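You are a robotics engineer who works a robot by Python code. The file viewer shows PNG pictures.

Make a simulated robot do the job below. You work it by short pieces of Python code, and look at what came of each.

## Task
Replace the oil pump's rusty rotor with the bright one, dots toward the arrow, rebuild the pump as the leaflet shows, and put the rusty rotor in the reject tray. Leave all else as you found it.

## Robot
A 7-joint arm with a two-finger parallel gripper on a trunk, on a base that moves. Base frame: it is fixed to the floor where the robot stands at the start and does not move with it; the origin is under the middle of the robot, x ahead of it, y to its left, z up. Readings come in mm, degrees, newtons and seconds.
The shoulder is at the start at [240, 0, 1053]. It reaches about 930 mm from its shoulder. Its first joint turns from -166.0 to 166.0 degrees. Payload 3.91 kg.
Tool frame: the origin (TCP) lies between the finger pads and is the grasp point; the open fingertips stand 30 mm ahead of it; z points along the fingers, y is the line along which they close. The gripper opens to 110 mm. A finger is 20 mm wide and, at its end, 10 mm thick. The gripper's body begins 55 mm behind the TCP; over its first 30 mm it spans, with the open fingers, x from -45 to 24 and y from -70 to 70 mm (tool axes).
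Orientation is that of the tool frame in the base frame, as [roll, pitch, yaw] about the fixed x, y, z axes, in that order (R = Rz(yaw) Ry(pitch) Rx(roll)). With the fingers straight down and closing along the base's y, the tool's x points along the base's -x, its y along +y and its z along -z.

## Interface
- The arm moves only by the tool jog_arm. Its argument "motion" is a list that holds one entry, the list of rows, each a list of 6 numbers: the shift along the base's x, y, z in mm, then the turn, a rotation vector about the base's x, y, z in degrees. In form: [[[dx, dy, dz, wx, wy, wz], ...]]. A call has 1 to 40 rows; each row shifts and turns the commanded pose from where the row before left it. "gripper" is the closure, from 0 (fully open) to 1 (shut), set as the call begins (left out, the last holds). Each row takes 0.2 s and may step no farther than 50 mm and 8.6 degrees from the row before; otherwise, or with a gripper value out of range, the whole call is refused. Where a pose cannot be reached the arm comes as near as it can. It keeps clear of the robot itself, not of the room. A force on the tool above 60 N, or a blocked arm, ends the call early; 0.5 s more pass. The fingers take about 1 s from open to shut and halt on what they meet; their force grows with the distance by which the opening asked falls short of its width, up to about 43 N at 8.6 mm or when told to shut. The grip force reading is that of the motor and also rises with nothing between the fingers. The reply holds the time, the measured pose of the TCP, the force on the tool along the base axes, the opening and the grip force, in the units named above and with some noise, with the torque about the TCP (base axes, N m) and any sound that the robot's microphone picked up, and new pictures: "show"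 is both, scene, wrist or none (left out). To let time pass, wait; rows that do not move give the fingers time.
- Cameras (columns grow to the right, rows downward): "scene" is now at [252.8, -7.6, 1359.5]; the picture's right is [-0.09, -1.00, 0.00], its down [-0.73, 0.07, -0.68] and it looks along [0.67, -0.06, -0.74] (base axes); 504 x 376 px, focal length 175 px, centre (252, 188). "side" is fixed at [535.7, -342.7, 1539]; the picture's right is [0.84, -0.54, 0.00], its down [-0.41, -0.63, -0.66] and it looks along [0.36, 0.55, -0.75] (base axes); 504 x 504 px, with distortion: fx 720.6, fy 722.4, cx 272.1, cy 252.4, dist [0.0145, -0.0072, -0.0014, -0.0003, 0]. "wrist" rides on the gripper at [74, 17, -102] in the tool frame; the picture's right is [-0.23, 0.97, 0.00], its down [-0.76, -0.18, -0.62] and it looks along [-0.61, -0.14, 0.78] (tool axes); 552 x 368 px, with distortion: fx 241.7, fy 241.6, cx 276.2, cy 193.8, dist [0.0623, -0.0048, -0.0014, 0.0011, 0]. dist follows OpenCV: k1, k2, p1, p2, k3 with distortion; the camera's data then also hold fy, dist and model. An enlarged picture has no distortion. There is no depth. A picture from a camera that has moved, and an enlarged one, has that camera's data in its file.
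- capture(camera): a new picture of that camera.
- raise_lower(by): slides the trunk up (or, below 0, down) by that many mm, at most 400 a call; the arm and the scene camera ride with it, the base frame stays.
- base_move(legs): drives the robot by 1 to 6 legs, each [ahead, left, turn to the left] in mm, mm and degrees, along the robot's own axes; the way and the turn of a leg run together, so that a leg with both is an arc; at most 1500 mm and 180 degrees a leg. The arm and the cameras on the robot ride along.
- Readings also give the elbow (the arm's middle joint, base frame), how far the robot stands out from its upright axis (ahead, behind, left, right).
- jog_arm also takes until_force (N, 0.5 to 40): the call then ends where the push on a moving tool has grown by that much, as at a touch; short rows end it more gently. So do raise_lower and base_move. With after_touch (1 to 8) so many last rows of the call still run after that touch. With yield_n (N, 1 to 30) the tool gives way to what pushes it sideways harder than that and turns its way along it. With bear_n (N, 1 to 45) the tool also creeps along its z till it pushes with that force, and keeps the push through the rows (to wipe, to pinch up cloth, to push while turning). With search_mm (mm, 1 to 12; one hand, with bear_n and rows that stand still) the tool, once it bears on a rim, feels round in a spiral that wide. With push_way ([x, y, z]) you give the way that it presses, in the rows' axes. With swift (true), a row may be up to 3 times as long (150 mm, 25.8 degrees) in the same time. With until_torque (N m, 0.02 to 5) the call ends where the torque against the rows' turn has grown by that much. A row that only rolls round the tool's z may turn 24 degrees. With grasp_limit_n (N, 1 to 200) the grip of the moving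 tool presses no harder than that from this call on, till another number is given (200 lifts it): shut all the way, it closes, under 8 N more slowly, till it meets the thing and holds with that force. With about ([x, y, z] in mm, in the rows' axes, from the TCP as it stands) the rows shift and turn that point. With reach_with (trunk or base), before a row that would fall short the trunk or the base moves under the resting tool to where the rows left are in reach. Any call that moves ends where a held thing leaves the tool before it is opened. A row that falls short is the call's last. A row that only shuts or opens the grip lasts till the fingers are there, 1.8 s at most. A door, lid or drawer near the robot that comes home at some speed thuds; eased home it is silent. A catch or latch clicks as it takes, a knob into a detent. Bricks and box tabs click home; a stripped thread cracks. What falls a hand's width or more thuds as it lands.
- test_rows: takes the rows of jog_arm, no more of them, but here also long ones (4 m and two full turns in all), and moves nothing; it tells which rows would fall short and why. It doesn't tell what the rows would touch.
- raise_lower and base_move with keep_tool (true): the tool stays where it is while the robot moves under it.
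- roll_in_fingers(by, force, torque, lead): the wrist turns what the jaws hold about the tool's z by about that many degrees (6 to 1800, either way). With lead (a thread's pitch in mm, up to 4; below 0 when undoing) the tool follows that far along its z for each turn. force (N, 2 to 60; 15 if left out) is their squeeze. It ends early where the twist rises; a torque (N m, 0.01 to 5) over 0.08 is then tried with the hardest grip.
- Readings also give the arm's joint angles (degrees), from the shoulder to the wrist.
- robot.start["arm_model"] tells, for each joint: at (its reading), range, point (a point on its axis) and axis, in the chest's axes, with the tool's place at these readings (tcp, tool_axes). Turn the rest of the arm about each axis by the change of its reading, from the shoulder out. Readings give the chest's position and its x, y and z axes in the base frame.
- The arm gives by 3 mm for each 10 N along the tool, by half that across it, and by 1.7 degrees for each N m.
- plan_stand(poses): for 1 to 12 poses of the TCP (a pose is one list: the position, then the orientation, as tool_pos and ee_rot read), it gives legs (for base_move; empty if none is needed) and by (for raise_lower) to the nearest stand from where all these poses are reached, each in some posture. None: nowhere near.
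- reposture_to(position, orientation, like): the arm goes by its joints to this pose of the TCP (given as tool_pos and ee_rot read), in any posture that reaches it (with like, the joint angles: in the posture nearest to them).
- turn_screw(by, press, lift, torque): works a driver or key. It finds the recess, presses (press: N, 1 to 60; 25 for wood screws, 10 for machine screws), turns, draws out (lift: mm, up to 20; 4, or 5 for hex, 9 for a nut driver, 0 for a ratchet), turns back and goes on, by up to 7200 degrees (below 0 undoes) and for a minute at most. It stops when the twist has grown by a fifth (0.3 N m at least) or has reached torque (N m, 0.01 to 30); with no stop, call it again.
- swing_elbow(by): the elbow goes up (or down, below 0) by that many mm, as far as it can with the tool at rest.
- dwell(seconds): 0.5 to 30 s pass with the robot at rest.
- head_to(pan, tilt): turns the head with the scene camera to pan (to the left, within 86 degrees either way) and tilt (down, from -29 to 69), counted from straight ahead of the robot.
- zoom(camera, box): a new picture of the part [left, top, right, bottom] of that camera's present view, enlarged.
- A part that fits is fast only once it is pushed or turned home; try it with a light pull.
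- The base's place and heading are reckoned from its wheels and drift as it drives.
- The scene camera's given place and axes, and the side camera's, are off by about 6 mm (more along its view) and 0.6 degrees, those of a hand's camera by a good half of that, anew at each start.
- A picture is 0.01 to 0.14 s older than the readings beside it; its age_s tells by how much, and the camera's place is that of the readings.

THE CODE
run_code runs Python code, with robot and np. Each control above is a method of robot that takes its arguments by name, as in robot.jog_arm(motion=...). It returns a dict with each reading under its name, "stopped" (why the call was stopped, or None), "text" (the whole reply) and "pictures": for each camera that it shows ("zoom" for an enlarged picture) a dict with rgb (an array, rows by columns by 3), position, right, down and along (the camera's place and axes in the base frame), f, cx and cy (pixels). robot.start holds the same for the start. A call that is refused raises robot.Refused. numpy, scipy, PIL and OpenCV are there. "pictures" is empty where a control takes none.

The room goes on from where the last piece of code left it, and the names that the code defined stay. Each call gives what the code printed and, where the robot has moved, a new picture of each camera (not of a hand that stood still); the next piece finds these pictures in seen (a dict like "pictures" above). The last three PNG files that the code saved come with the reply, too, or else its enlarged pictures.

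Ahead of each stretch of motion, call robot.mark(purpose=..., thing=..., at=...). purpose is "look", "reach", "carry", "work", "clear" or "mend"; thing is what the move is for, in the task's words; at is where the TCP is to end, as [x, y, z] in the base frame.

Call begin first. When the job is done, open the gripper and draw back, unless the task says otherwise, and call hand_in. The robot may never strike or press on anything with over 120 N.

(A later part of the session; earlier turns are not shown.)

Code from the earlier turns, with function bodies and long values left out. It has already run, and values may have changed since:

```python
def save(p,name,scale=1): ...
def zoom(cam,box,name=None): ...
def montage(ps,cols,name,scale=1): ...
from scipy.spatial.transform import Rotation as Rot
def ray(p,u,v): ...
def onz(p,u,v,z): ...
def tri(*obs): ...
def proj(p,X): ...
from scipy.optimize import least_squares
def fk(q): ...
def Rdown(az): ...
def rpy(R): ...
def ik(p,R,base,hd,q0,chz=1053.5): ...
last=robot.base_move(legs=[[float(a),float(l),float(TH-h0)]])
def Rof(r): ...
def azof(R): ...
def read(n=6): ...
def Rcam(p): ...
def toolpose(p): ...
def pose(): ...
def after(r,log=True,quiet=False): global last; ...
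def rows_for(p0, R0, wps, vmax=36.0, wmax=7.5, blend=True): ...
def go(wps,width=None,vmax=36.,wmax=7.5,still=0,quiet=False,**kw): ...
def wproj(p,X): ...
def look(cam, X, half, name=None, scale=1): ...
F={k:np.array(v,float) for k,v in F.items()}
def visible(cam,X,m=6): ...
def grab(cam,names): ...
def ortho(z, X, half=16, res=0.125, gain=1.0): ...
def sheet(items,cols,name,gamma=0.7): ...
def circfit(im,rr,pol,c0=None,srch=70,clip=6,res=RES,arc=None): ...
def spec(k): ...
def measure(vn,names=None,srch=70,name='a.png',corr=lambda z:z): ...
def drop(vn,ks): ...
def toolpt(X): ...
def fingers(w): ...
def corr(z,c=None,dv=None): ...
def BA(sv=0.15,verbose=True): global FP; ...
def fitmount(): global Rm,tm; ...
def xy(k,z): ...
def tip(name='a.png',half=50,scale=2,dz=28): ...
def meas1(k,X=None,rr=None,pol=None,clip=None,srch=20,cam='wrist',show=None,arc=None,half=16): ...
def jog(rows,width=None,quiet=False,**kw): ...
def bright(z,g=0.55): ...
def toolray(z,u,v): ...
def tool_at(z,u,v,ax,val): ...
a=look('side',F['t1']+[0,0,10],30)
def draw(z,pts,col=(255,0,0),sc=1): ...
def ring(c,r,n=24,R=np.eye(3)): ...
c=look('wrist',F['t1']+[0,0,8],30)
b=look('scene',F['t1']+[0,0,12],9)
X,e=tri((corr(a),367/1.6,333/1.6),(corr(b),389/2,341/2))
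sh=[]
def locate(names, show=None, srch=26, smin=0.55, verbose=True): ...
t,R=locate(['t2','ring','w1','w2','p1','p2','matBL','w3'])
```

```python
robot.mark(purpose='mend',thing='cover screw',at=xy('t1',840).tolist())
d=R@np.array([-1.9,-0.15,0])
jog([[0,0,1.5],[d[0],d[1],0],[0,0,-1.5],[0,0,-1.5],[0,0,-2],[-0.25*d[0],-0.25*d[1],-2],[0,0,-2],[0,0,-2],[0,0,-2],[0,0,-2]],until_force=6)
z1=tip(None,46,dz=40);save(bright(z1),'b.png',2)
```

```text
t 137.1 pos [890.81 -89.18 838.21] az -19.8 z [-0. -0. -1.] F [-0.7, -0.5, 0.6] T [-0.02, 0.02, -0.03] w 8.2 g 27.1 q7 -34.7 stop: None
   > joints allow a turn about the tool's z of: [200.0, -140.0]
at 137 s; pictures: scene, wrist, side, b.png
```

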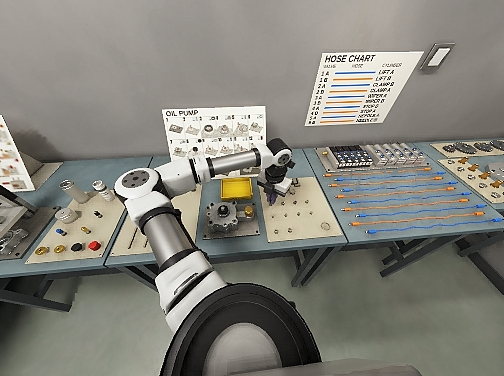

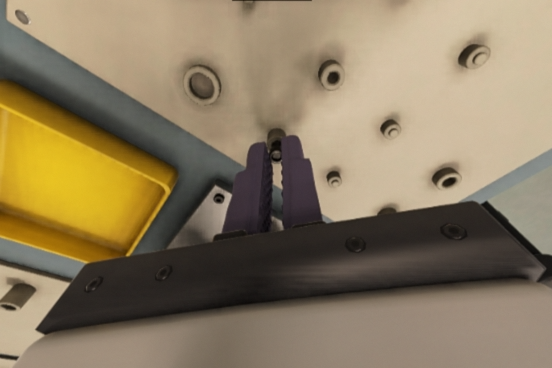

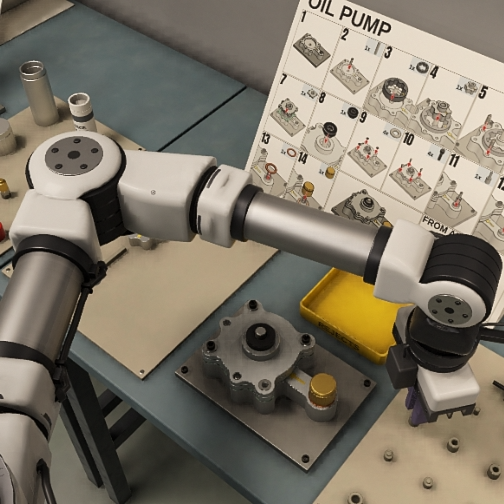

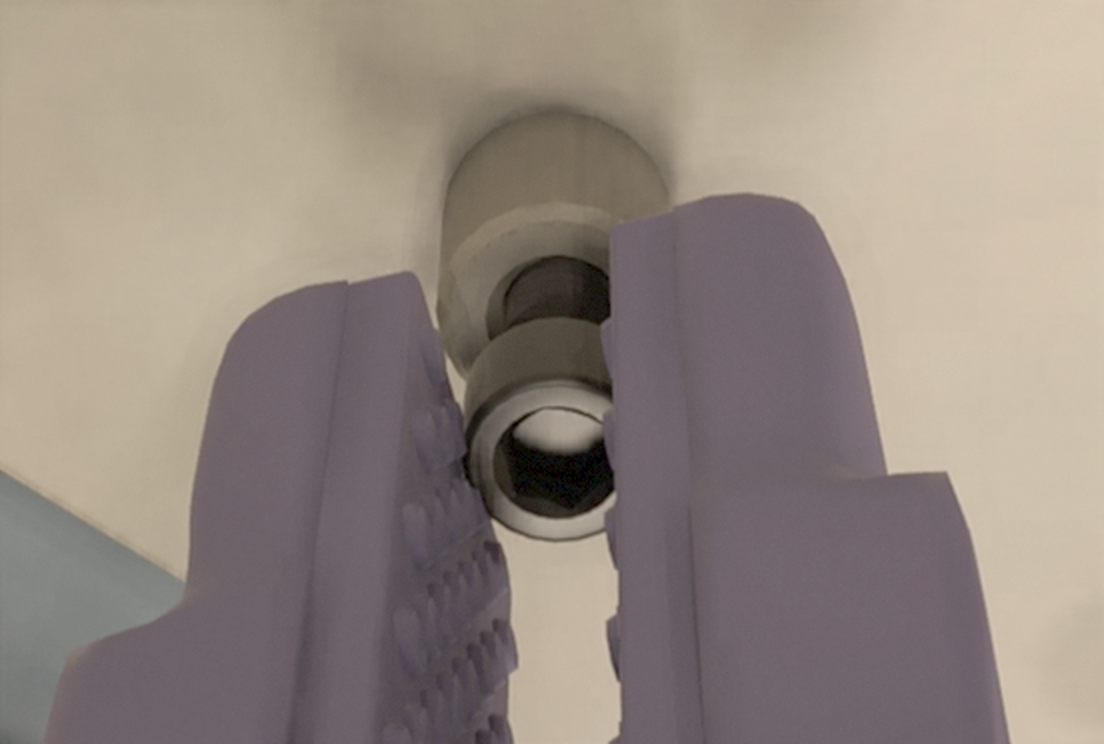

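```python
print(robot.test_rows(motion=[[[0,0,0.07,0,0,23.5]]*3])['text'])
ZC=(F['d1'][2]+F['d2'][2])/2
AZ=-40
def release(width=20,up=0):
    jog([[0,0,0]],width=width,quiet=True)
robot.mark(purpose='clear',thing='cover screw',at=xy('t1',880).tolist())
release(20)
t,R=pose()
robot.mark(purpose='reach',thing='cover screw',at=xy('sBR',868.5).tolist())
go([(t+[0,0,35],R),(xy('t1',898)+0.25*(xy('sBR',898)-xy('t1',898)),Rdown(-25)),(xy('sBR',897),Rdown(AZ)),(xy('sBR',869.5),Rdown(AZ))],vmax=30)
sh=[]
t,R=locate(['sBR','cap','shaft','d2','d1','sBL','sFL','matFL','p1','w1','t2','ring'],show=sh)
print(R.T@(F['sBR']-t));sheet(sh,7,'a.png')
```

```text
every row is in reach
t 140.1 pos [827.11  43.23 869.92] az -39.8 z [ 0. -0. -1.] F [0.0, -0.2, 0.6] T [0.05, 0.02, 0.0] w 20.5 g 0.0 q7 1.1 stop: None
   > joints allow a turn about the tool's z of: [170.0, -170.0]
locate [827.43  42.2  869.37] d [ 0.32 -1.02 -0.55] [-0.02 -0.   -0.03] {'sBR': 0.06, 'cap': 0.06}
[-0.22  0.39 26.87]
at 140 s; pictures: scene, wrist, side, a.png
```

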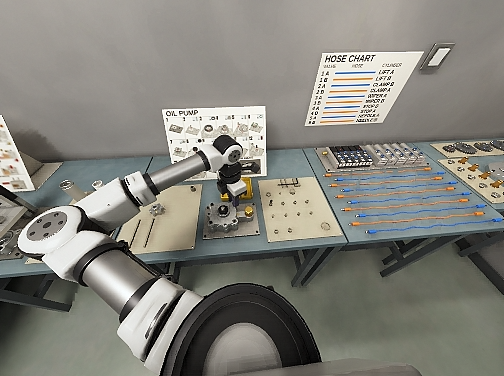

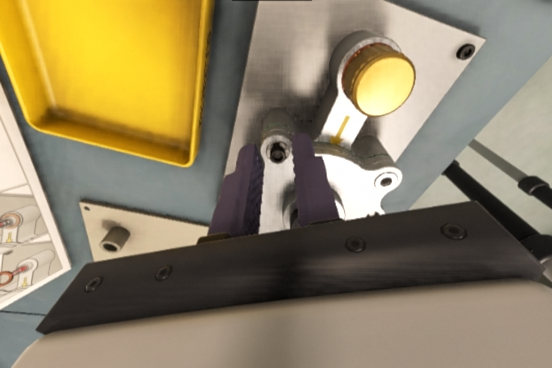

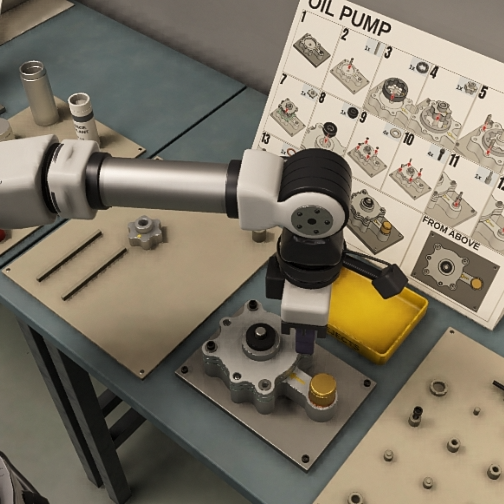

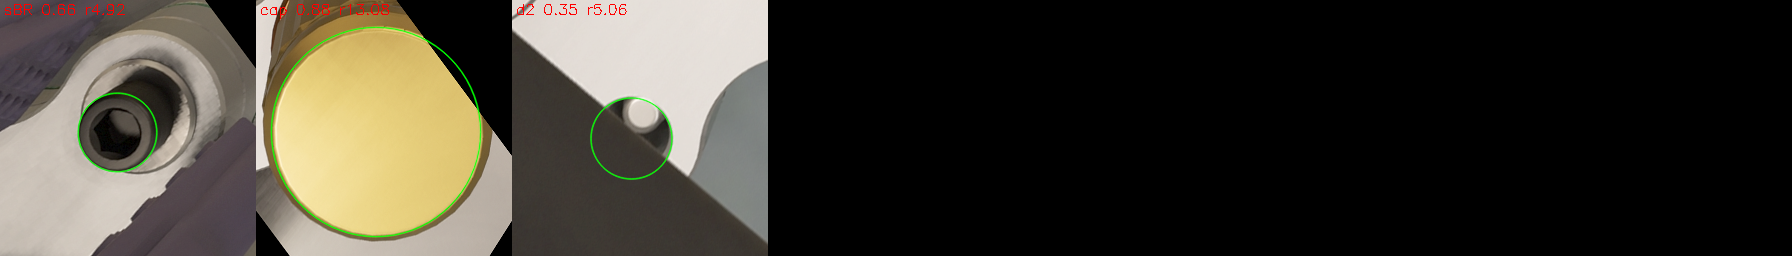

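```python
robot.mark(purpose='work',thing='cover screw',at=xy('sBR',868.5).tolist())
d=xy('sBR',868.6)-t
jog([d],quiet=True)
jog([[0,0,0]],width=0)
for a in (2,3,5,8):
    jog([[0,0,0,0,0,a],[0,0,0],[0,0,0]])
```

```text
t 141.4 pos [827.15  41.71 869.07] az -39.9 z [ 0. -0. -1.] F [0.0, 0.1, 2.1] T [0.0, -0.01, 0.02] w 8.3 g 43.2 q7 0.9 stop: None
   > mean force: [0.18, 0.12, 1.34]
   > joints allow a turn about the tool's z of: [170.0, -170.0]
t 142.4 pos [826.92  42.4  868.44] az -38.4 z [ 0. -0. -1.] F [-0.4, 0.5, 0.9] T [0.01, 0.02, 0.0] w 8.3 g 43.3 q7 -0.7 stop: None
   > mean force: [0.58, 0.52, 3.68]
   > joints allow a turn about the tool's z of: [170.0, -170.0]
t 143.4 pos [828.62  42.55 868.03] az -35.3 z [ 0.01 -0.   -1.  ] F [0.0, -0.7, 0.9] T [-0.03, 0.01, 0.02] w 8.3 g 42.7 q7 -3.7 stop: None
   > mean force: [0.2, 0.37, 3.81]
   > joints allow a turn about the tool's z of: [170.0, -170.0]
t 144.4 pos [827.27  41.9  868.02] az -30.1 z [ 0.  0. -1.] F [0.8, -0.4, 0.7] T [0.01, 0.02, -0.05] w 8.3 g 43.4 q7 -8.8 stop: None
   > mean force: [0.28, 0.13, 3.66]
   > joints allow a turn about the tool's z of: [180.0, -160.0]
t 145.3 pos [827.63  41.55 868.95] az -22.1 z [ 0. -0. -1.] F [2.3, 0.2, 0.4] T [0.01, -0.07, 0.02] w 8.3 g 42.7 q7 -16.8 stop: None
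   > mean force: [3.12, -0.16, 3.78]
   > joints allow a turn about the tool's z of: [180.0, -150.0]
at 146 s; pictures: scene, wrist, side
```

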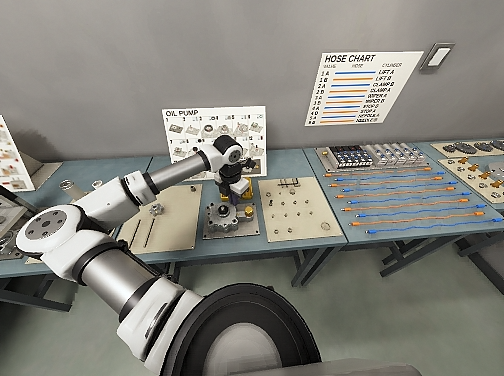

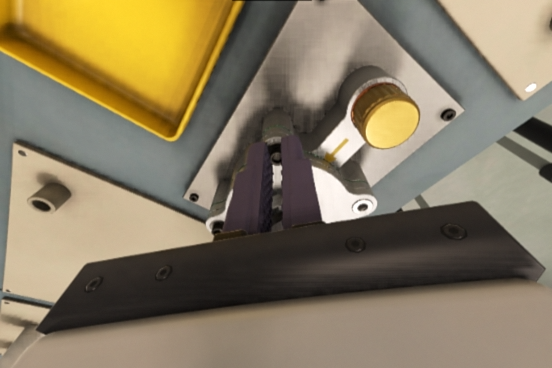

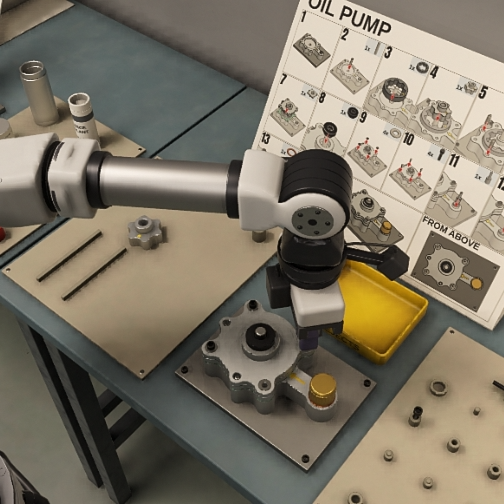

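```python
def rollrows(deg,dz=0.,step=23.8):
    n=int(np.ceil(abs(deg)/step+0.9));prof=np.ones(n)
    if n>2: prof[0]=0.55;prof[-1]=0.55
    prof=prof/prof.sum()
    return [[0,0,dz*f,0,0,deg*f] for f in prof]
def brief(tag):
    r=last;print(tag,'t',r['time_s'],'F',r['contact_force'],'T',r['torque'],'w',r['gripper_width'],'q7',r['joint angles'][6],'elb',r['elbow'],'z %.1f'%pose()[0][2],r['stopped'] or '')
def stroke(deg,width,dz=0.,first=True,**kw):
    rows=([[0,0,0]] if first else [])+rollrows(deg,dz)
    try: jog(rows,width=width,quiet=True,**kw)
    except robot.Refused as e:
        print('refused',e)
        jog(([[0,0,0]] if first else [])+[[0,0,dz]]+rollrows(deg),width=width,quiet=True,**kw)
    brief('roll %d'%deg)
stroke(124,0,dz=124/360+0.4,first=False)
stroke(-282,18)
save(bright(tip(None,46)),'a.png',1.5)
```

```text
roll 124 t 151.0 F [-1.4, 3.6, -4.5] T [0.08, -0.02, 0.01] w 8.3 q7 -140.3 elb [524.3, 239.8, 1090.1] z 869.1 
roll -282 t 155.1 F [0.1, 0.2, 0.4] T [-0.03, 0.03, -0.01] w 18.2 q7 141.2 elb [526.3, 241.8, 1044.9] z 870.1
at 155 s; pictures: scene, wrist, side, a.png
```

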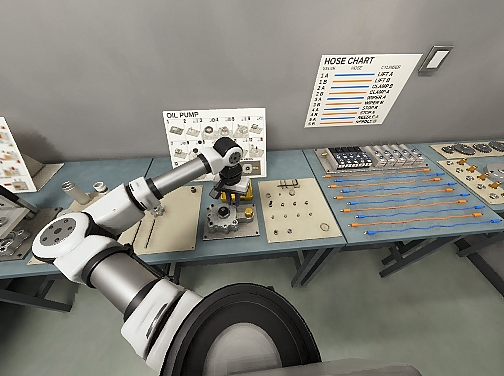

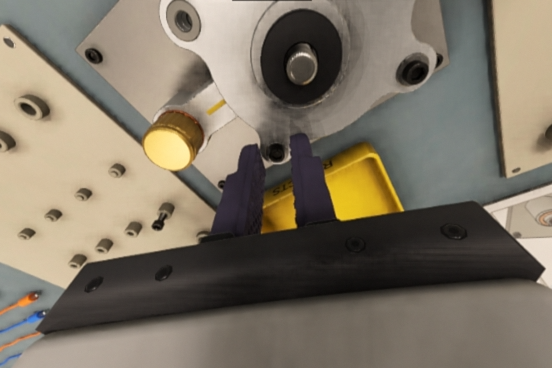

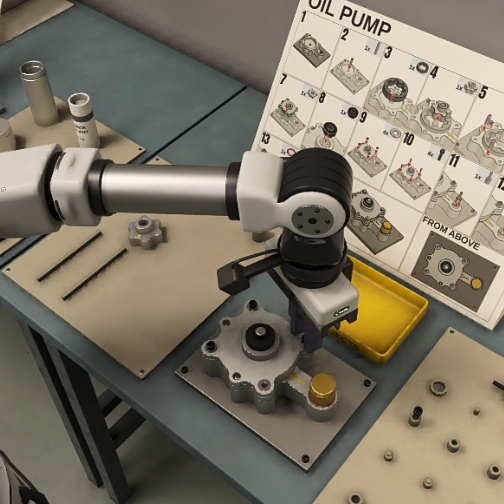

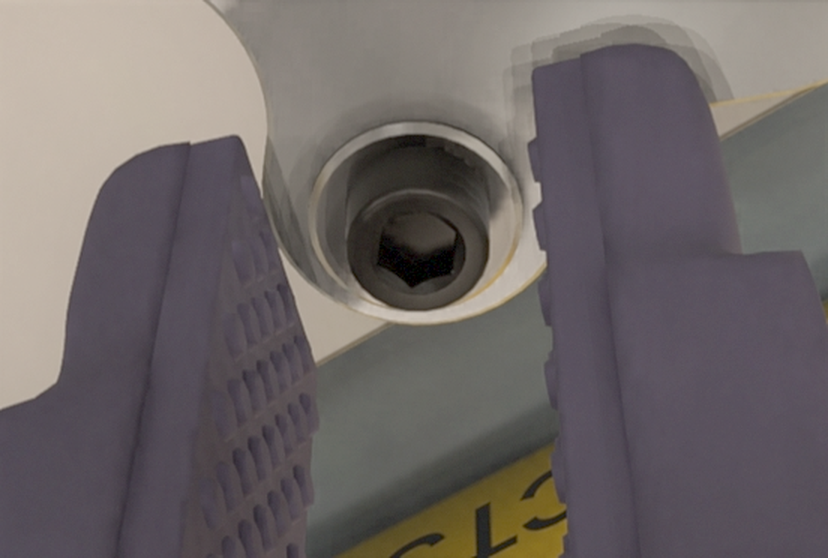

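```python
def stroke(deg,width,dz=0.,first=True,**kw):
    rows=([[0,0,0]] if first else [])+rollrows(deg)+([[0,0,dz]] if dz else [])
    jog(rows,width=width,quiet=True,**kw);brief('roll %d'%deg)
    assert not last['stopped']
for i in range(5):
    stroke(282,0)
    stroke(-282,18,dz=0.78)
stroke(141,0)
save(bright(tip(None,46)),'a.png',1.5)
```

```text
roll 282 t 158.8 F [0.2, 1.3, 4.8] T [-0.01, -0.01, 0.0] w 8.7 q7 -141.3 elb [527.8, 242.2, 1062.6] z 870.8 
roll -282 t 163.0 F [0.1, -0.5, 0.2] T [0.02, 0.01, 0.0] w 18.3 q7 141.0 elb [528.0, 243.9, 1050.4] z 871.0 
roll 282 t 166.7 F [-3.1, -0.3, 1.0] T [0.01, -0.01, -0.02] w 8.5 q7 -140.7 elb [522.4, 240.6, 1091.3] z 871.0 
roll -282 t 170.6 F [-0.5, -0.1, 0.0] T [0.01, -0.02, -0.01] w 17.7 q7 141.1 elb [526.3, 242.2, 1062.7] z 871.4 
roll 282 t 174.2 F [-1.1, 2.9, -0.3] T [0.13, -0.03, 0.01] w 8.3 q7 -140.9 elb [524.3, 236.8, 1093.7] z 873.0 
roll -282 t 177.8 F [0.3, 0.2, -1.1] T [-0.01, -0.02, 0.02] w 18.4 q7 141.3 elb [523.3, 243.9, 1059.3] z 871.8 
roll 282 t 181.4 F [1.2, 0.5, 6.3] T [-0.02, 0.03, -0.01] w 7.6 q7 -140.8 elb [524.8, 241.1, 1096.9] z 874.2 
roll -282 t 185.4 F [0.3, 1.4, 0.1] T [-0.03, 0.01, 0.01] w 17.7 q7 141.3 elb [526.3, 240.8, 1061.7] z 872.4 
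roll 282 t 189.1 F [0.4, 0.7, 0.4] T [-0.02, 0.08, 0.0] w 8.7 q7 -139.7 elb [527.2, 235.0, 1126.7] z 873.0 
roll -282 t 192.8 F [-0.6, -0.5, -0.1] T [0.0, -0.05, 0.03] w 17.6 q7 141.1 elb [524.1, 238.8, 1063.4] z 874.2 
roll 141 t 195.3 F [0.3, 0.2, 2.3] T [-0.04, 0.01, 0.02] w 8.4 q7 0.4 elb [523.9, 240.1, 1088.8] z 873.5
at 195 s; pictures: scene, wrist, side, a.png
```

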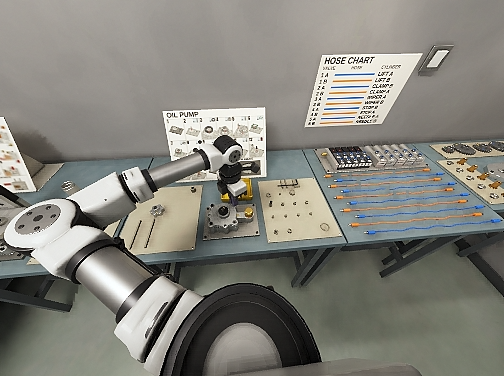

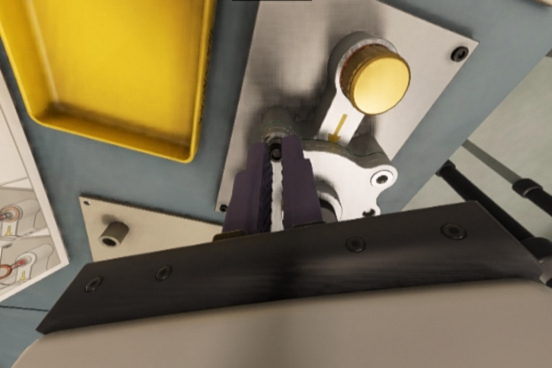

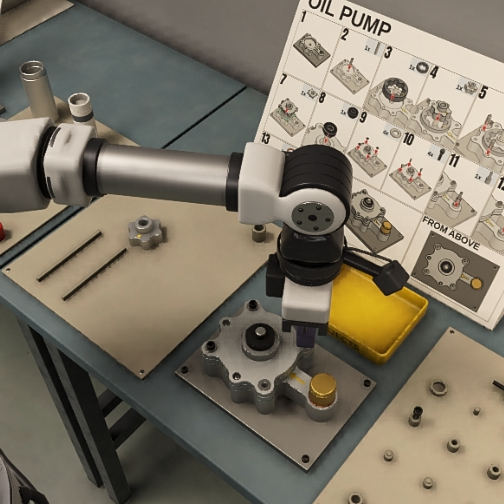

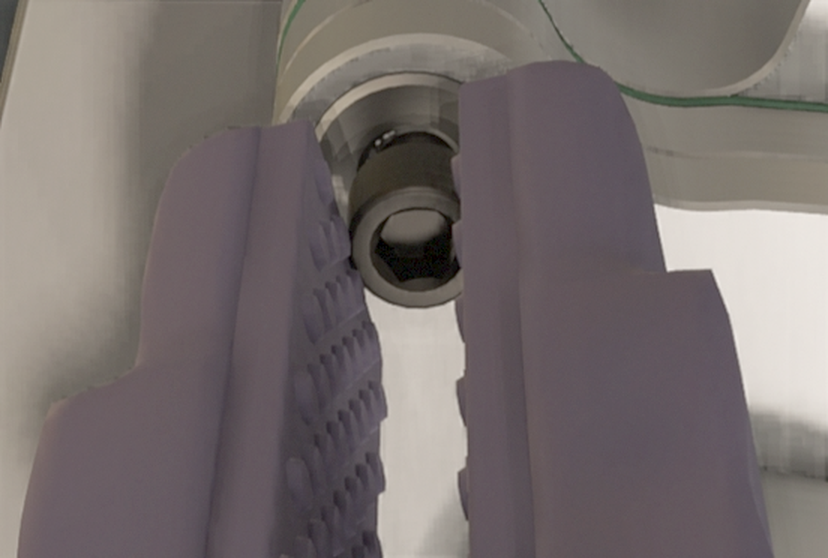

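```python
def screwtip(show=None,L=53.1):
    t,R=pose();c=np.radians(azof(R)-12.9);a=np.degrees(np.arctan2(-np.cos(c),-np.sin(c)))
    Xp,Xt,s,z=meas1('tip',t+R@[0,0,L],(2.9,3.05),1,8,srch=20,show=show,arc=(a-95,a+95))
    return Xt,s
MAT=['ring','t1','t2','t3','t4','w1','w2','w3','w4','p1','p2','matBL']
FREE=set(F)-{'sFR','sBR','t1','tube','plFL','plFR','rotor'}
robot.mark(purpose='carry',thing='cover screw',at=xy('t2',839).tolist())
jog([[0,0,2],[0,0,4],[0,0,7],[0,0,8]],until_force=10)
assert not last['stopped']
t,R=pose()
go([(t+[0,0,14],R),(xy('t2',905)+0.3*(t-xy('t2',t[2])),Rdown(-25)),(xy('t2',885),Rdown(-20)),(xy('t2',860),Rdown(-20))],vmax=30)
sh=[]
tp,s=screwtip(sh)
t,R=locate([k for k in MAT if k in FREE and k!='t2'],show=sh)
print(tp,s,R.T@(F['t2']-t));sheet(sh,7,'a.png')
```

```text
t 196.7 pos [827.56  41.37 894.92] az -39.1 z [-0. -0. -1.] F [-0.5, 0.3, -0.4] T [-0.03, 0.0, 0.03] w 8.4 g 42.8 q7 0.7 stop: None
   > joints allow a turn about the tool's z of: [170.0, -180.0]
t 199.1 pos [ 906.8  -134.17  860.12] az -20.4 z [ 0.  0. -1.] F [0.2, -0.1, 0.1] T [0.04, 0.01, 0.01] w 8.4 g 43.1 q7 -37.9 stop: None
   > joints allow a turn about the tool's z of: [210.0, -140.0]
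locate [ 906.54 -134.57  859.91] d [-0.26 -0.4  -0.21] [ 0.1  -0.06  0.13] {'ring': 0.11, 't3': 0.08, 'w2': 0.08, 'w3': 0.08, 'w4': 0.22, 'p2': 0.08, 'matBL': 0.02}
[ 0.69  0.14 53.1 ] 0.8593835591710053 [ 1.15  1.34 62.75]
at 199 s; pictures: scene, wrist, side, a.png
```

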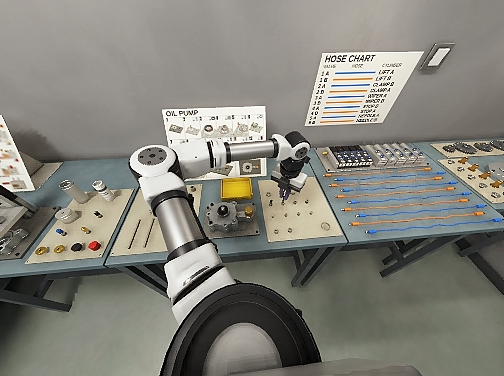

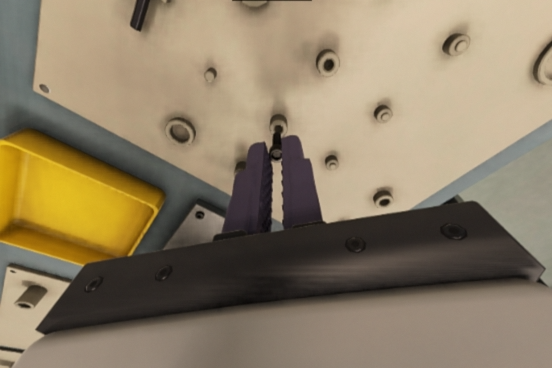

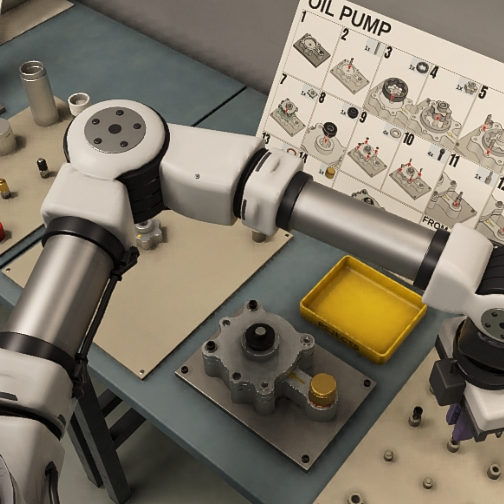

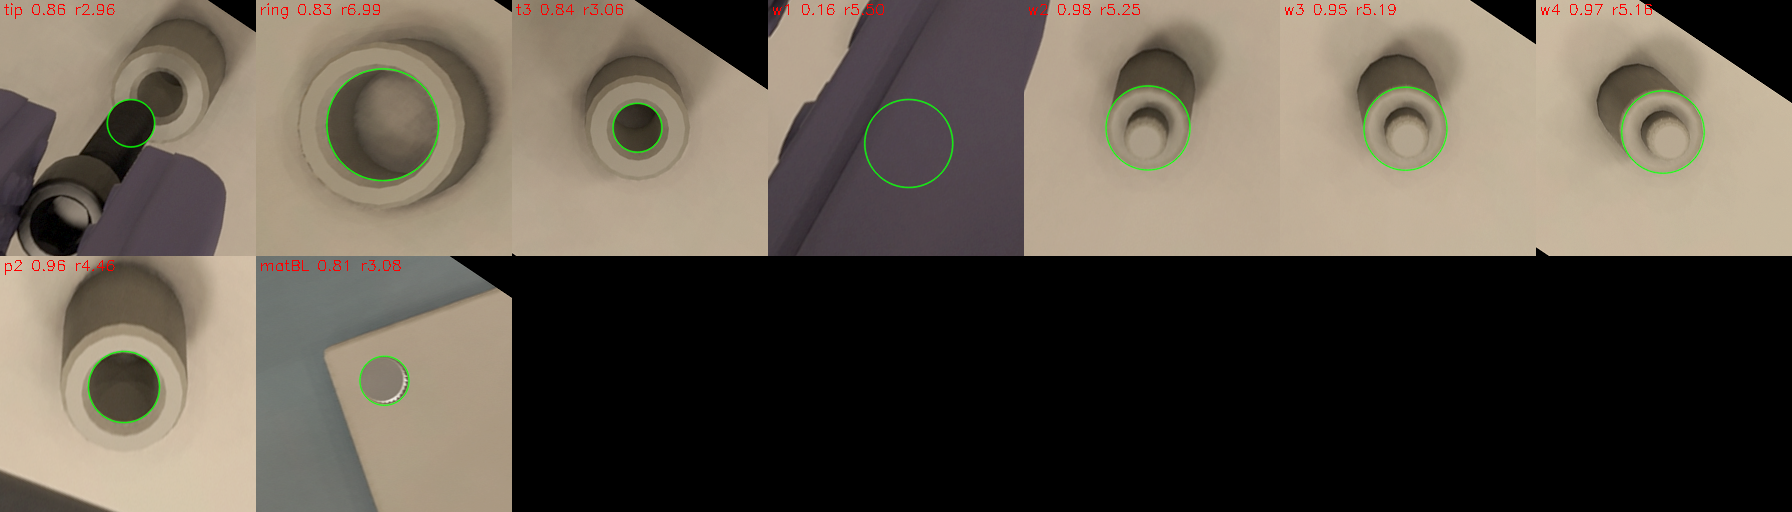

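```python
def into_tube(k,t,R,tp):
    d=F[k]-(t+R@tp);depth=t[2]-839.0
    pre=max(0,-d[2]-3.5)
    rest=depth-pre;n=int(np.ceil(rest/3))
    jog([[d[0],d[1],-pre*0.4],[0,0,-pre*0.6]]+[[0,0,-rest/n]]*n,until_force=7)
    return not last['stopped']
ok=into_tube('t2',t,R,tp)
save(bright(tip(None,46,dz=40)),'a.png',1.5)
```

```text
t 200.8 pos [ 907.7  -136.39  840.93] az -20.4 z [ 0.  0. -1.] F [-0.4, 0.2, 6.4] T [0.02, -0.04, -0.03] w 8.4 g 42.7 q7 -38.2 stop: None
   > joints allow a turn about the tool's z of: [210.0, -130.0]
at 201 s; pictures: scene, wrist, side, a.png
```

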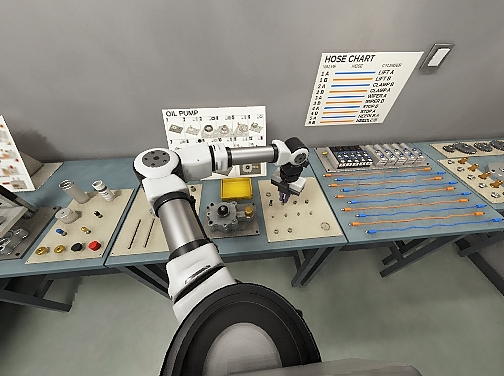

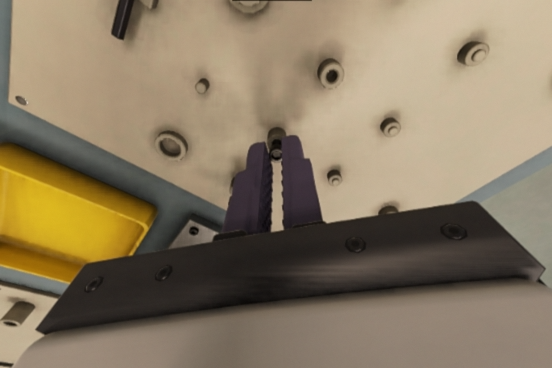

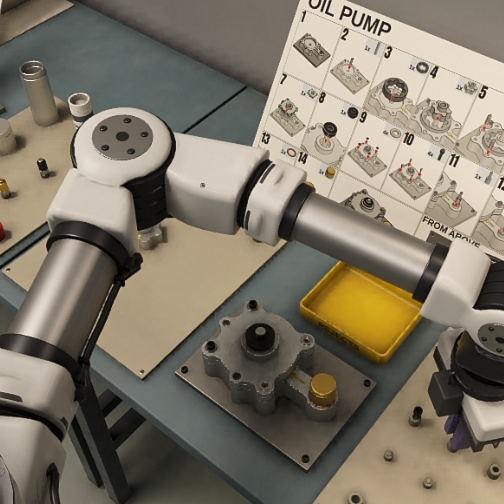

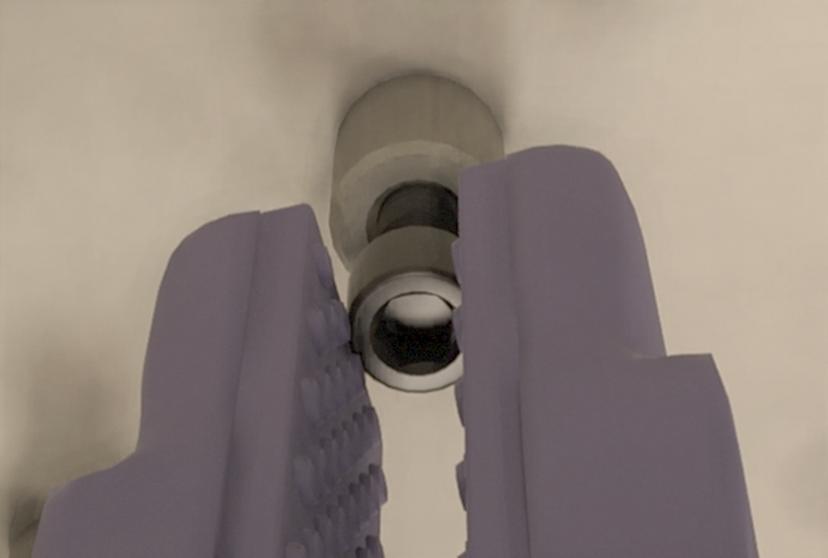

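```python
PUMP=['sBR','sFR','cap','shaft','d2','d1','sBL','sFL','matFL','mFR','p1']
def leave_and_reach(thing,tgt,az,width=20,zsafe=912,up=30,w2=None,vmax=32):
    t,R=pose()
    robot.mark(purpose='clear',thing=thing[0],at=(t+[0,0,up]).tolist())
    release(width)
    robot.mark(purpose='reach',thing=thing[1],at=list(map(float,tgt)))
    path(tgt,az,zsafe,up,width=w2,vmax=vmax)
def path(tgt,az,zsafe=912,up=30,down=26,width=None,vmax=32,**kw):
    t,R=pose();tgt=np.array(tgt,float);a0=azof(R);da=(az-a0+180)%360-180
    h=np.r_[tgt[:2]-t[:2],0];L=np.linalg.norm(h);f=min(0.25,25/max(L,1))
    wps=[]
    if up>0: wps.append((t+[0,0,up],R))
    z1=max(zsafe,t[2]+up);z2=max(zsafe,tgt[2]+down)
    wps+=[(np.r_[t[:2]+f*h[:2],z1],Rdown(a0+da*f)),(np.r_[tgt[:2]-f*h[:2],z2],Rdown(az-da*f*0.5)),(tgt+[0,0,down],Rdown(az)),(tgt,Rdown(az))]
    return go(wps,vmax=vmax,width=width,**kw)
FREE-={'t2'}
leave_and_reach(('cover screw','cover screw'),xy('sFL',870),-35)
sh=[]
t,R=locate([k for k in PUMP if k in FREE],show=sh)
print(R.T@(F['sFL']-t));sheet(sh,7,'a.png')
```

```text
t 205.2 pos [730.12  91.5  866.46] az -34.8 z [-0.  0. -1.] F [-0.6, 0.5, 0.3] T [0.06, 0.02, 0.0] w 20.4 g 0.1 q7 3.4 stop: None
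   > joints allow a turn about the tool's z of: [160.0, -170.0]
locate [730.2   90.11 866.72] d [ 0.09 -1.39  0.26] [-0.07  0.05  0.08] {'shaft': 0.64, 'd2': 0.24, 'd1': 0.15, 'sBL': 0.28, 'sFL': 0.39}
[-1.9  -1.28 24.25]
at 205 s; pictures: scene, wrist, side, a.png
```

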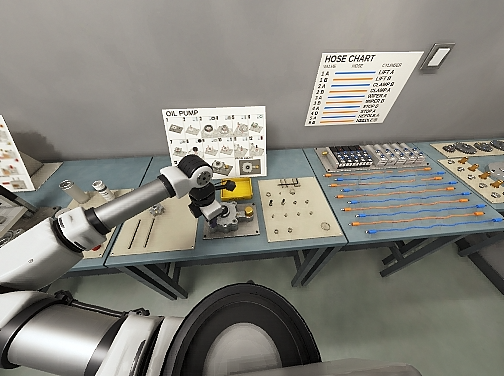

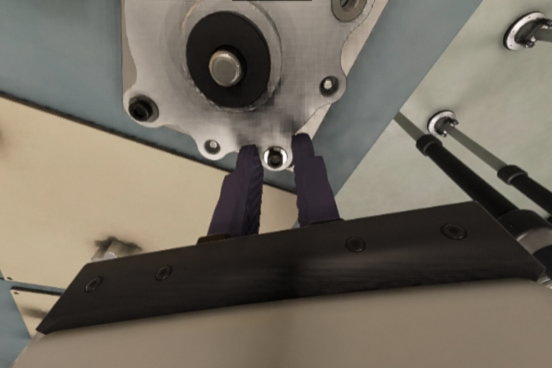

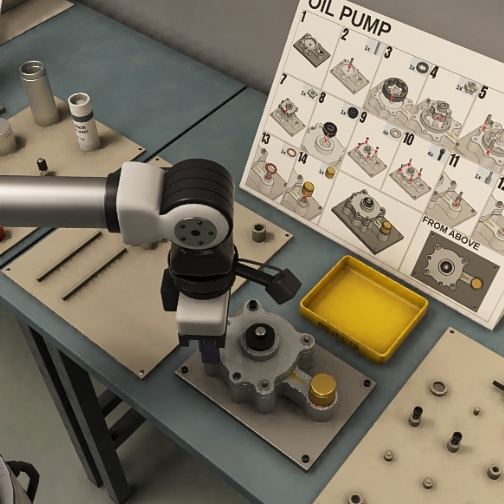

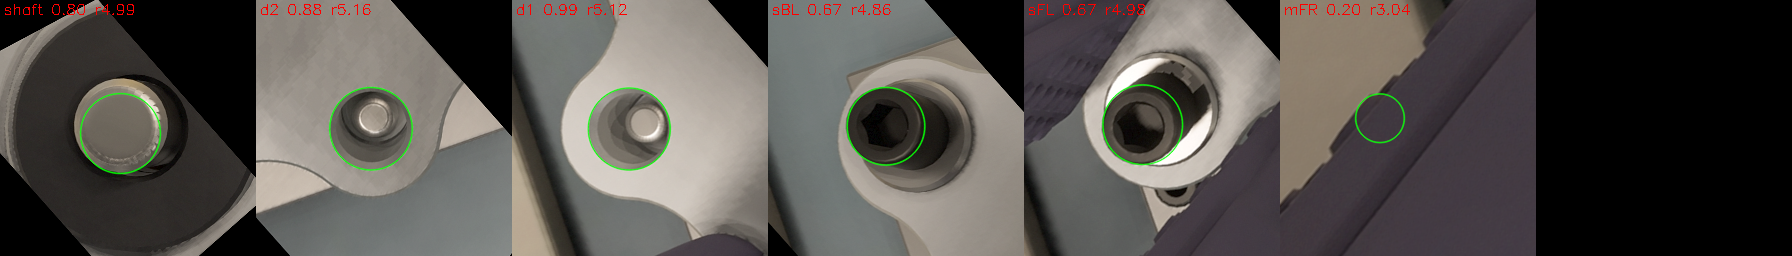

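```python
FREE-={'shaft'}
CMD=[t.copy(),R.copy()]
def jog(rows,width=None,quiet=False,**kw):
    if width is not None: kw['gripper']=float(np.clip(1-width/110.,0,1))
    rows=[list(map(float,r))+[0.]*(6-len(r)) for r in rows]
    r=after(robot.jog_arm(motion=[rows],**kw),quiet=quiet)
    if r['stopped'] or 'bear_n' in kw or 'yield_n' in kw: CMD[:]=pose()
    else:
        for w in rows:
            CMD[0]=CMD[0]+w[:3];CMD[1]=Rot.from_rotvec(w[3:],degrees=True).as_matrix()@CMD[1]
    return r
def go(wps,width=None,vmax=36.,wmax=7.8,still=0,quiet=False,**kw):
    return jog(rows_for(CMD[0],CMD[1],wps,vmax,wmax)+[[0]*6]*still,width=width,quiet=quiet,**kw)
def path(tgt,az,zsafe=912,up=30,down=26,width=None,vmax=32,**kw):
    t,R=CMD;tgt=np.array(tgt,float);a0=azof(R);da=(az-a0+180)%360-180
    h=np.r_[tgt[:2]-t[:2],0];L=np.linalg.norm(h);f=min(0.25,25/max(L,1))
    wps=[]
    if up>0: wps.append((t+[0,0,up],R))
    z1=max(zsafe,t[2]+up);z2=max(zsafe,tgt[2]+down)
    wps+=[(np.r_[t[:2]+f*h[:2],z1],Rdown(a0+da*f)),(np.r_[tgt[:2]-f*h[:2],z2],Rdown(az-da*f*0.5)),(tgt+[0,0,down],Rdown(az)),(tgt,Rdown(az))]
    return go(wps,vmax=vmax,width=width,**kw)
def loc(names,**kw):
    t,R=locate([k for k in names if k in FREE],**kw);print('   cmd-true',CMD[0]-t,Rot.from_matrix(CMD[1]@R.T).as_rotvec(degrees=True))
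    CMD[0]=t.copy();return t,R
def unscrew(k,t):
    robot.mark(purpose='work',thing='cover screw',at=xy(k,873).tolist())
    jog([xy(k,868.6)-t],quiet=True)
    a=141+last['joint angles'][6]
    stroke(a,0);stroke(-282,18,dz=a/360+0.2)
    for i in range(5):
        stroke(282,0);stroke(-282,18,dz=0.78)
    stroke(282-a,0)
    FREE.discard(k)
def screw_to_tube(tk,az=-20):
    robot.mark(purpose='carry',thing='cover screw',at=xy(tk,840).tolist())
    jog([[0,0,2],[0,0,4],[0,0,7],[0,0,8]],until_force=10)
    assert not last['stopped']
    path(xy(tk,860),az,zsafe=930,up=20)
    sh=[];FREE.discard(tk)
    tp,s=screwtip(sh)
    t,R=loc(MAT,show=sh)
    print(tp,s,R.T@(F[tk]-t));sheet(sh,7,'a.png')
    return t,R,tp
unscrew('sFL',t)
save(bright(tip(None,46)),'b.png',1.2)
t,R,tp=screw_to_tube('t3')
```

```text
roll 144 t 208.1 F [1.9, -5.7, 0.8] T [-0.23, -0.1, -0.02] w 8.3 q7 -139.7 elb [400.6, 239.3, 1125.7] z 869.0 
roll -282 t 212.5 F [0.2, 0.7, -0.1] T [-0.02, -0.01, 0.02] w 18.2 q7 141.2 elb [401.2, 249.1, 1058.0] z 869.1 
roll 282 t 216.4 F [2.9, -4.7, -0.4] T [-0.18, 0.0, -0.04] w 8.8 q7 -138.4 elb [400.3, 234.9, 1149.2] z 868.6 
roll -282 t 220.3 F [0.0, -1.0, -0.8] T [0.01, 0.0, -0.03] w 17.3 q7 141.2 elb [400.1, 247.8, 1055.8] z 870.2 
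roll 282 t 223.8 F [-1.3, -5.5, 0.8] T [-0.18, -0.05, 0.04] w 8.6 q7 -138.0 elb [399.9, 232.3, 1150.6] z 870.3 
roll -282 t 227.7 F [-0.2, 0.1, 0.0] T [0.02, -0.01, 0.01] w 18.5 q7 141.2 elb [403.6, 250.0, 1055.9] z 871.3 
roll 282 t 231.5 F [-3.1, -4.3, 5.3] T [-0.18, -0.03, -0.03] w 7.3 q7 -138.2 elb [403.0, 230.4, 1157.6] z 872.9 
roll -282 t 235.6 F [0.7, 1.1, -0.3] T [0.03, 0.04, 0.03] w 17.8 q7 140.9 elb [401.8, 248.8, 1061.6] z 871.2 
roll 282 t 239.3 F [1.5, -4.7, 1.3] T [-0.2, -0.05, -0.01] w 8.8 q7 -138.6 elb [402.3, 231.8, 1161.0] z 872.0 
roll -282 t 243.2 F [0.6, -0.1, -0.8] T [0.02, 0.0, -0.01] w 18.6 q7 141.2 elb [398.4, 248.0, 1059.9] z 873.4 
roll 282 t 246.9 F [0.3, -1.6, 3.3] T [0.0, -0.05, -0.03] w 8.9 q7 -138.7 elb [399.9, 230.4, 1150.7] z 873.1 
roll -282 t 250.6 F [0.1, 0.2, 0.5] T [0.03, 0.02, 0.03] w 17.7 q7 141.3 elb [404.5, 248.4, 1049.9] z 872.6 
roll 137 t 253.2 F [-0.4, -2.3, -0.5] T [-0.11, 0.01, -0.02] w 8.3 q7 5.2 elb [401.1, 244.3, 1100.9] z 873.8 
t 254.6 pos [728.5   95.07 895.94] az -34.7 z [-0.01  0.   -1.  ] F [-0.4, 0.0, -0.5] T [0.04, 0.02, 0.02] w 8.3 g 43.6 q7 5.5 stop: None
   > joints allow a turn about the tool's z of: [170.0, -100.0]
t 258.0 pos [ 923.99 -180.04  862.32] az -20.0 z [ 0. -0. -1.] F [-0.6, 0.2, -0.8] T [-0.02, 0.03, -0.01] w 8.3 g 43.6 q7 -40.2 stop: None
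   > joints allow a turn about the tool's z of: [210.0, -140.0]
locate [ 923.57 -179.86  861.37] d [-0.42  0.19 -0.95] [ 0.03 -0.02 -0.04] {'ring': 0.05, 't4': 0.08, 'w3': 0.15, 'w4': 0.5, 'matBL': 0.06}
   cmd-true [ 0.28 -3.12 -1.37] [0.13 0.14 0.01]
[ 0.2   0.36 53.1 ] 0.9890212549048373 [ 1.14  2.76 64.21]
at 258 s; pictures: scene, wrist, side, b.png, a.png
```

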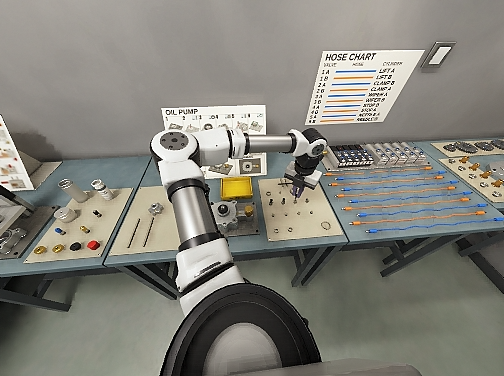

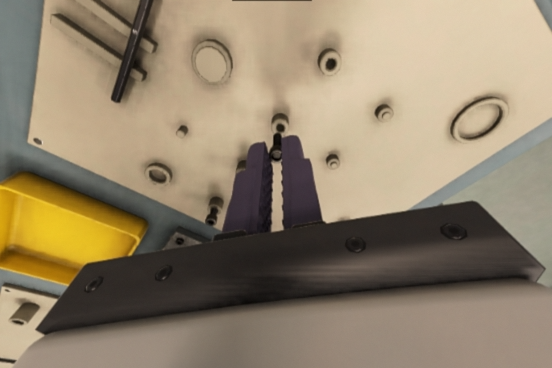

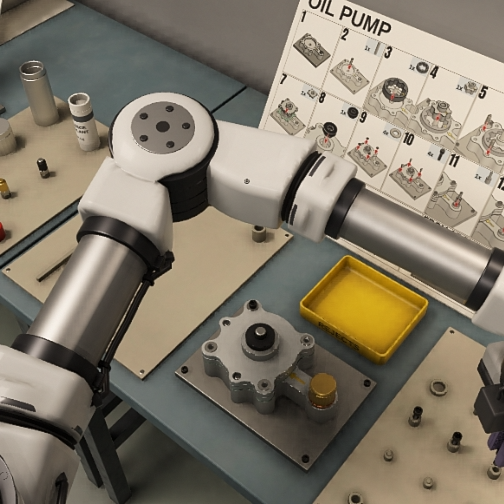

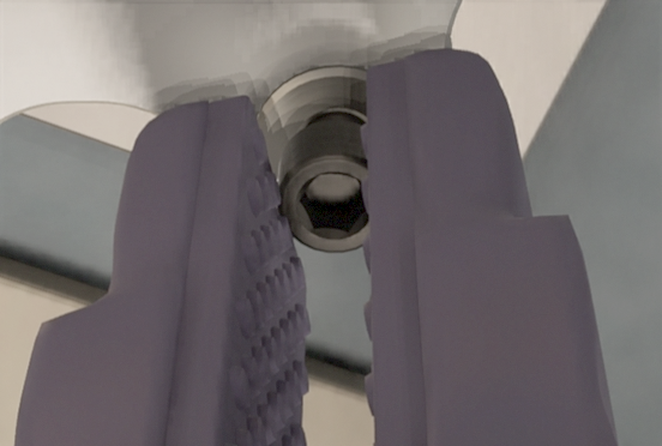

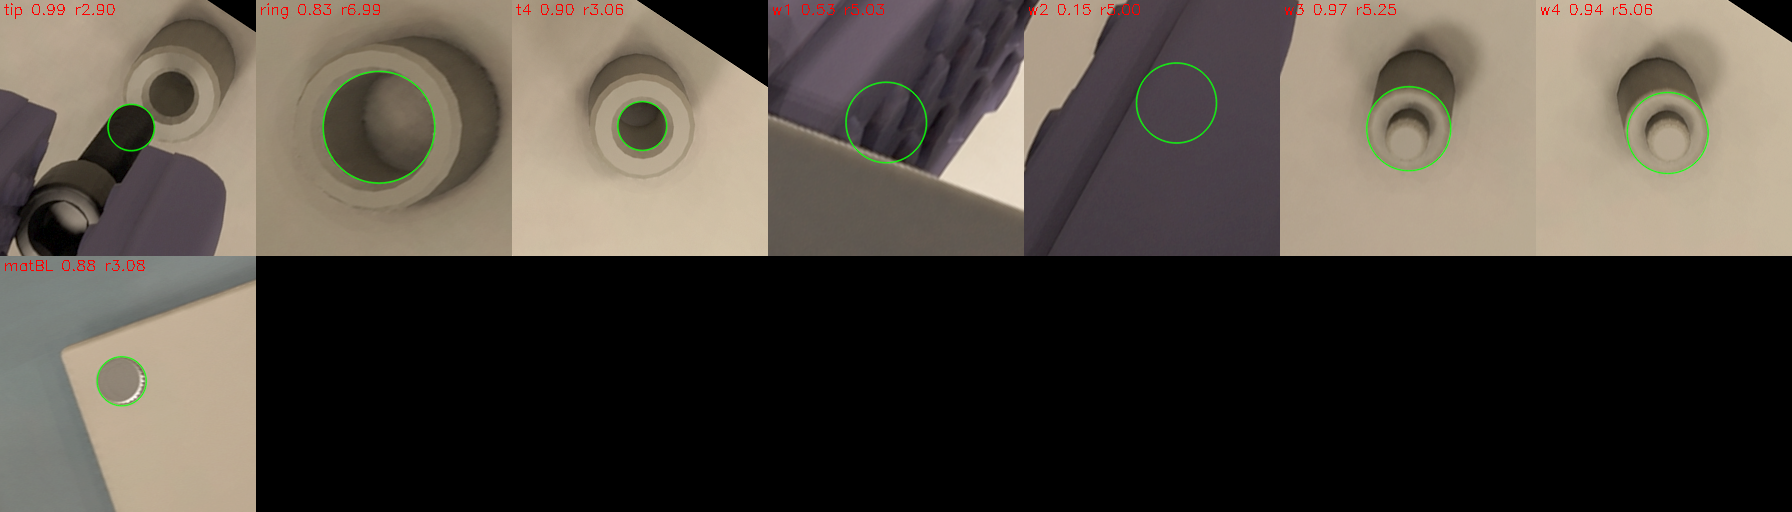

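```python
after(robot.dwell(seconds=0.6))
t,R=loc(['ring','t4','w3','matBL'])
print(R.T@(F['t3']-t))
save(bright(tip(None,46,dz=50)),'a.png',1.2)
```

```text
t 258.6 pos [ 923.86 -179.81  862.45] az -20.0 z [ 0. -0. -1.] F [-1.0, 0.9, 0.5] T [-0.01, -0.04, -0.03] w 8.3 g 43.2 q7 -40.2 stop: None
   > mean force: [-0.19, -0.19, -0.41]
locate [ 923.38 -179.68  861.63] d [-0.48  0.13 -0.82] [ 0.01 -0.03 -0.05] {'ring': 0.06, 't4': 0.11, 'w3': 0.06, 'matBL': 0.05}
   cmd-true [ 0.19 -0.18 -0.26] [0.14 0.13 0.04]
[ 1.39  2.84 64.47]
at 259 s; pictures: scene, wrist, side, a.png
```

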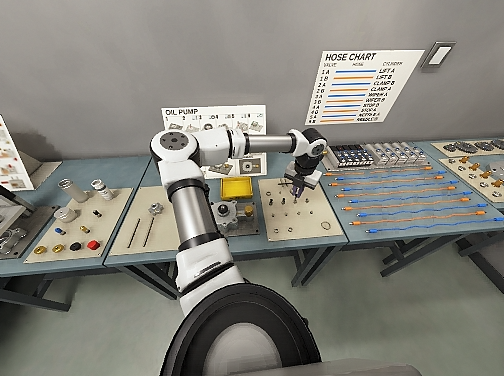

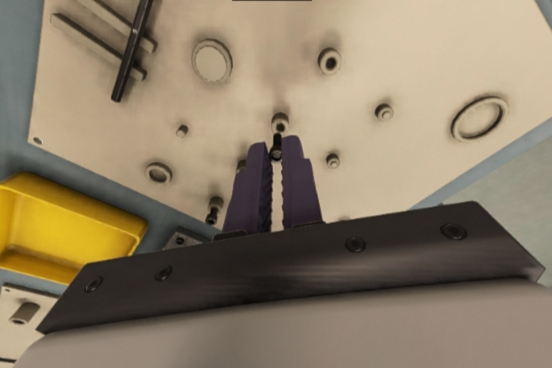

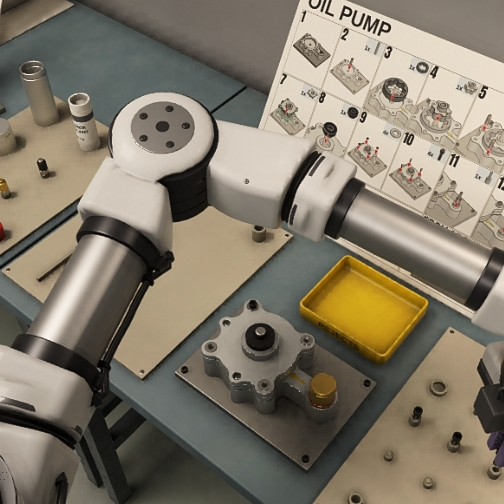

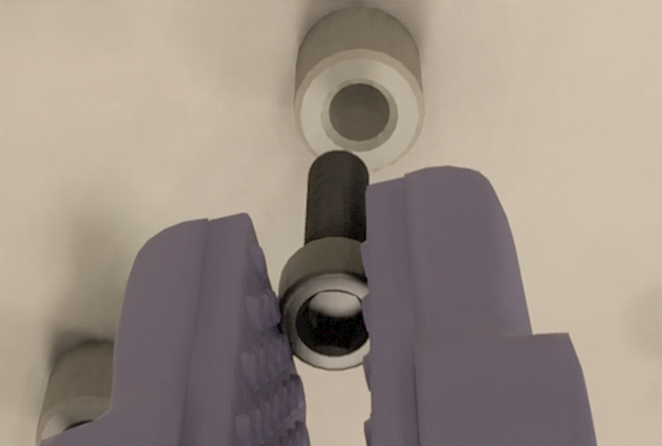

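```python
def into_tube(k,t,R,tp,names=MAT,zend=840.3):
    d=F[k]-(t+R@tp)
    if np.hypot(*d[:2])>1.5:
        dz=min(0,d[2]+3.5)
        jog([[d[0]*0.7,d[1]*0.7,dz*0.5],[d[0]*0.3,d[1]*0.3,dz*0.5]],quiet=True)
        t,R=loc(names);d=F[k]-(t+R@tp)
    print('d',d)
    depth=t[2]-zend
    pre=max(0,-d[2]-3.5);rest=depth-pre;n=int(np.ceil(rest/3))
    jog([[d[0],d[1],-pre*0.4]]+([[0,0,-pre*0.6]] if pre>0.5 else [])+[[0,0,-rest/n]]*n,until_force=7)
    return not last['stopped']
ok=into_tube('t3',t,R,tp,['ring','t4','w3','matBL'])
save(bright(tip(None,46,dz=40)),'a.png',1.2)
```

```text
locate [ 924.13 -182.83  852.95] d [0.68 1.01 0.81] [ 0.05 -0.07 -0.03] {'ring': 0.1, 't4': 0.07, 'w3': 0.02, 'matBL': 0.08}
   cmd-true [-0.46  0.39  0.81] [0.14 0.14 0.07]
d [-0.47  0.39 -2.69]
t 261.1 pos [ 922.79 -183.01  839.8 ] az -20.1 z [ 0.   -0.01 -1.  ] F [0.5, -0.3, 0.0] T [-0.02, -0.04, 0.01] w 8.2 g 42.8 q7 -40.8 stop: None
   > joints allow a turn about the tool's z of: [210.0, -140.0]
at 261 s; pictures: scene, wrist, side, a.png
```

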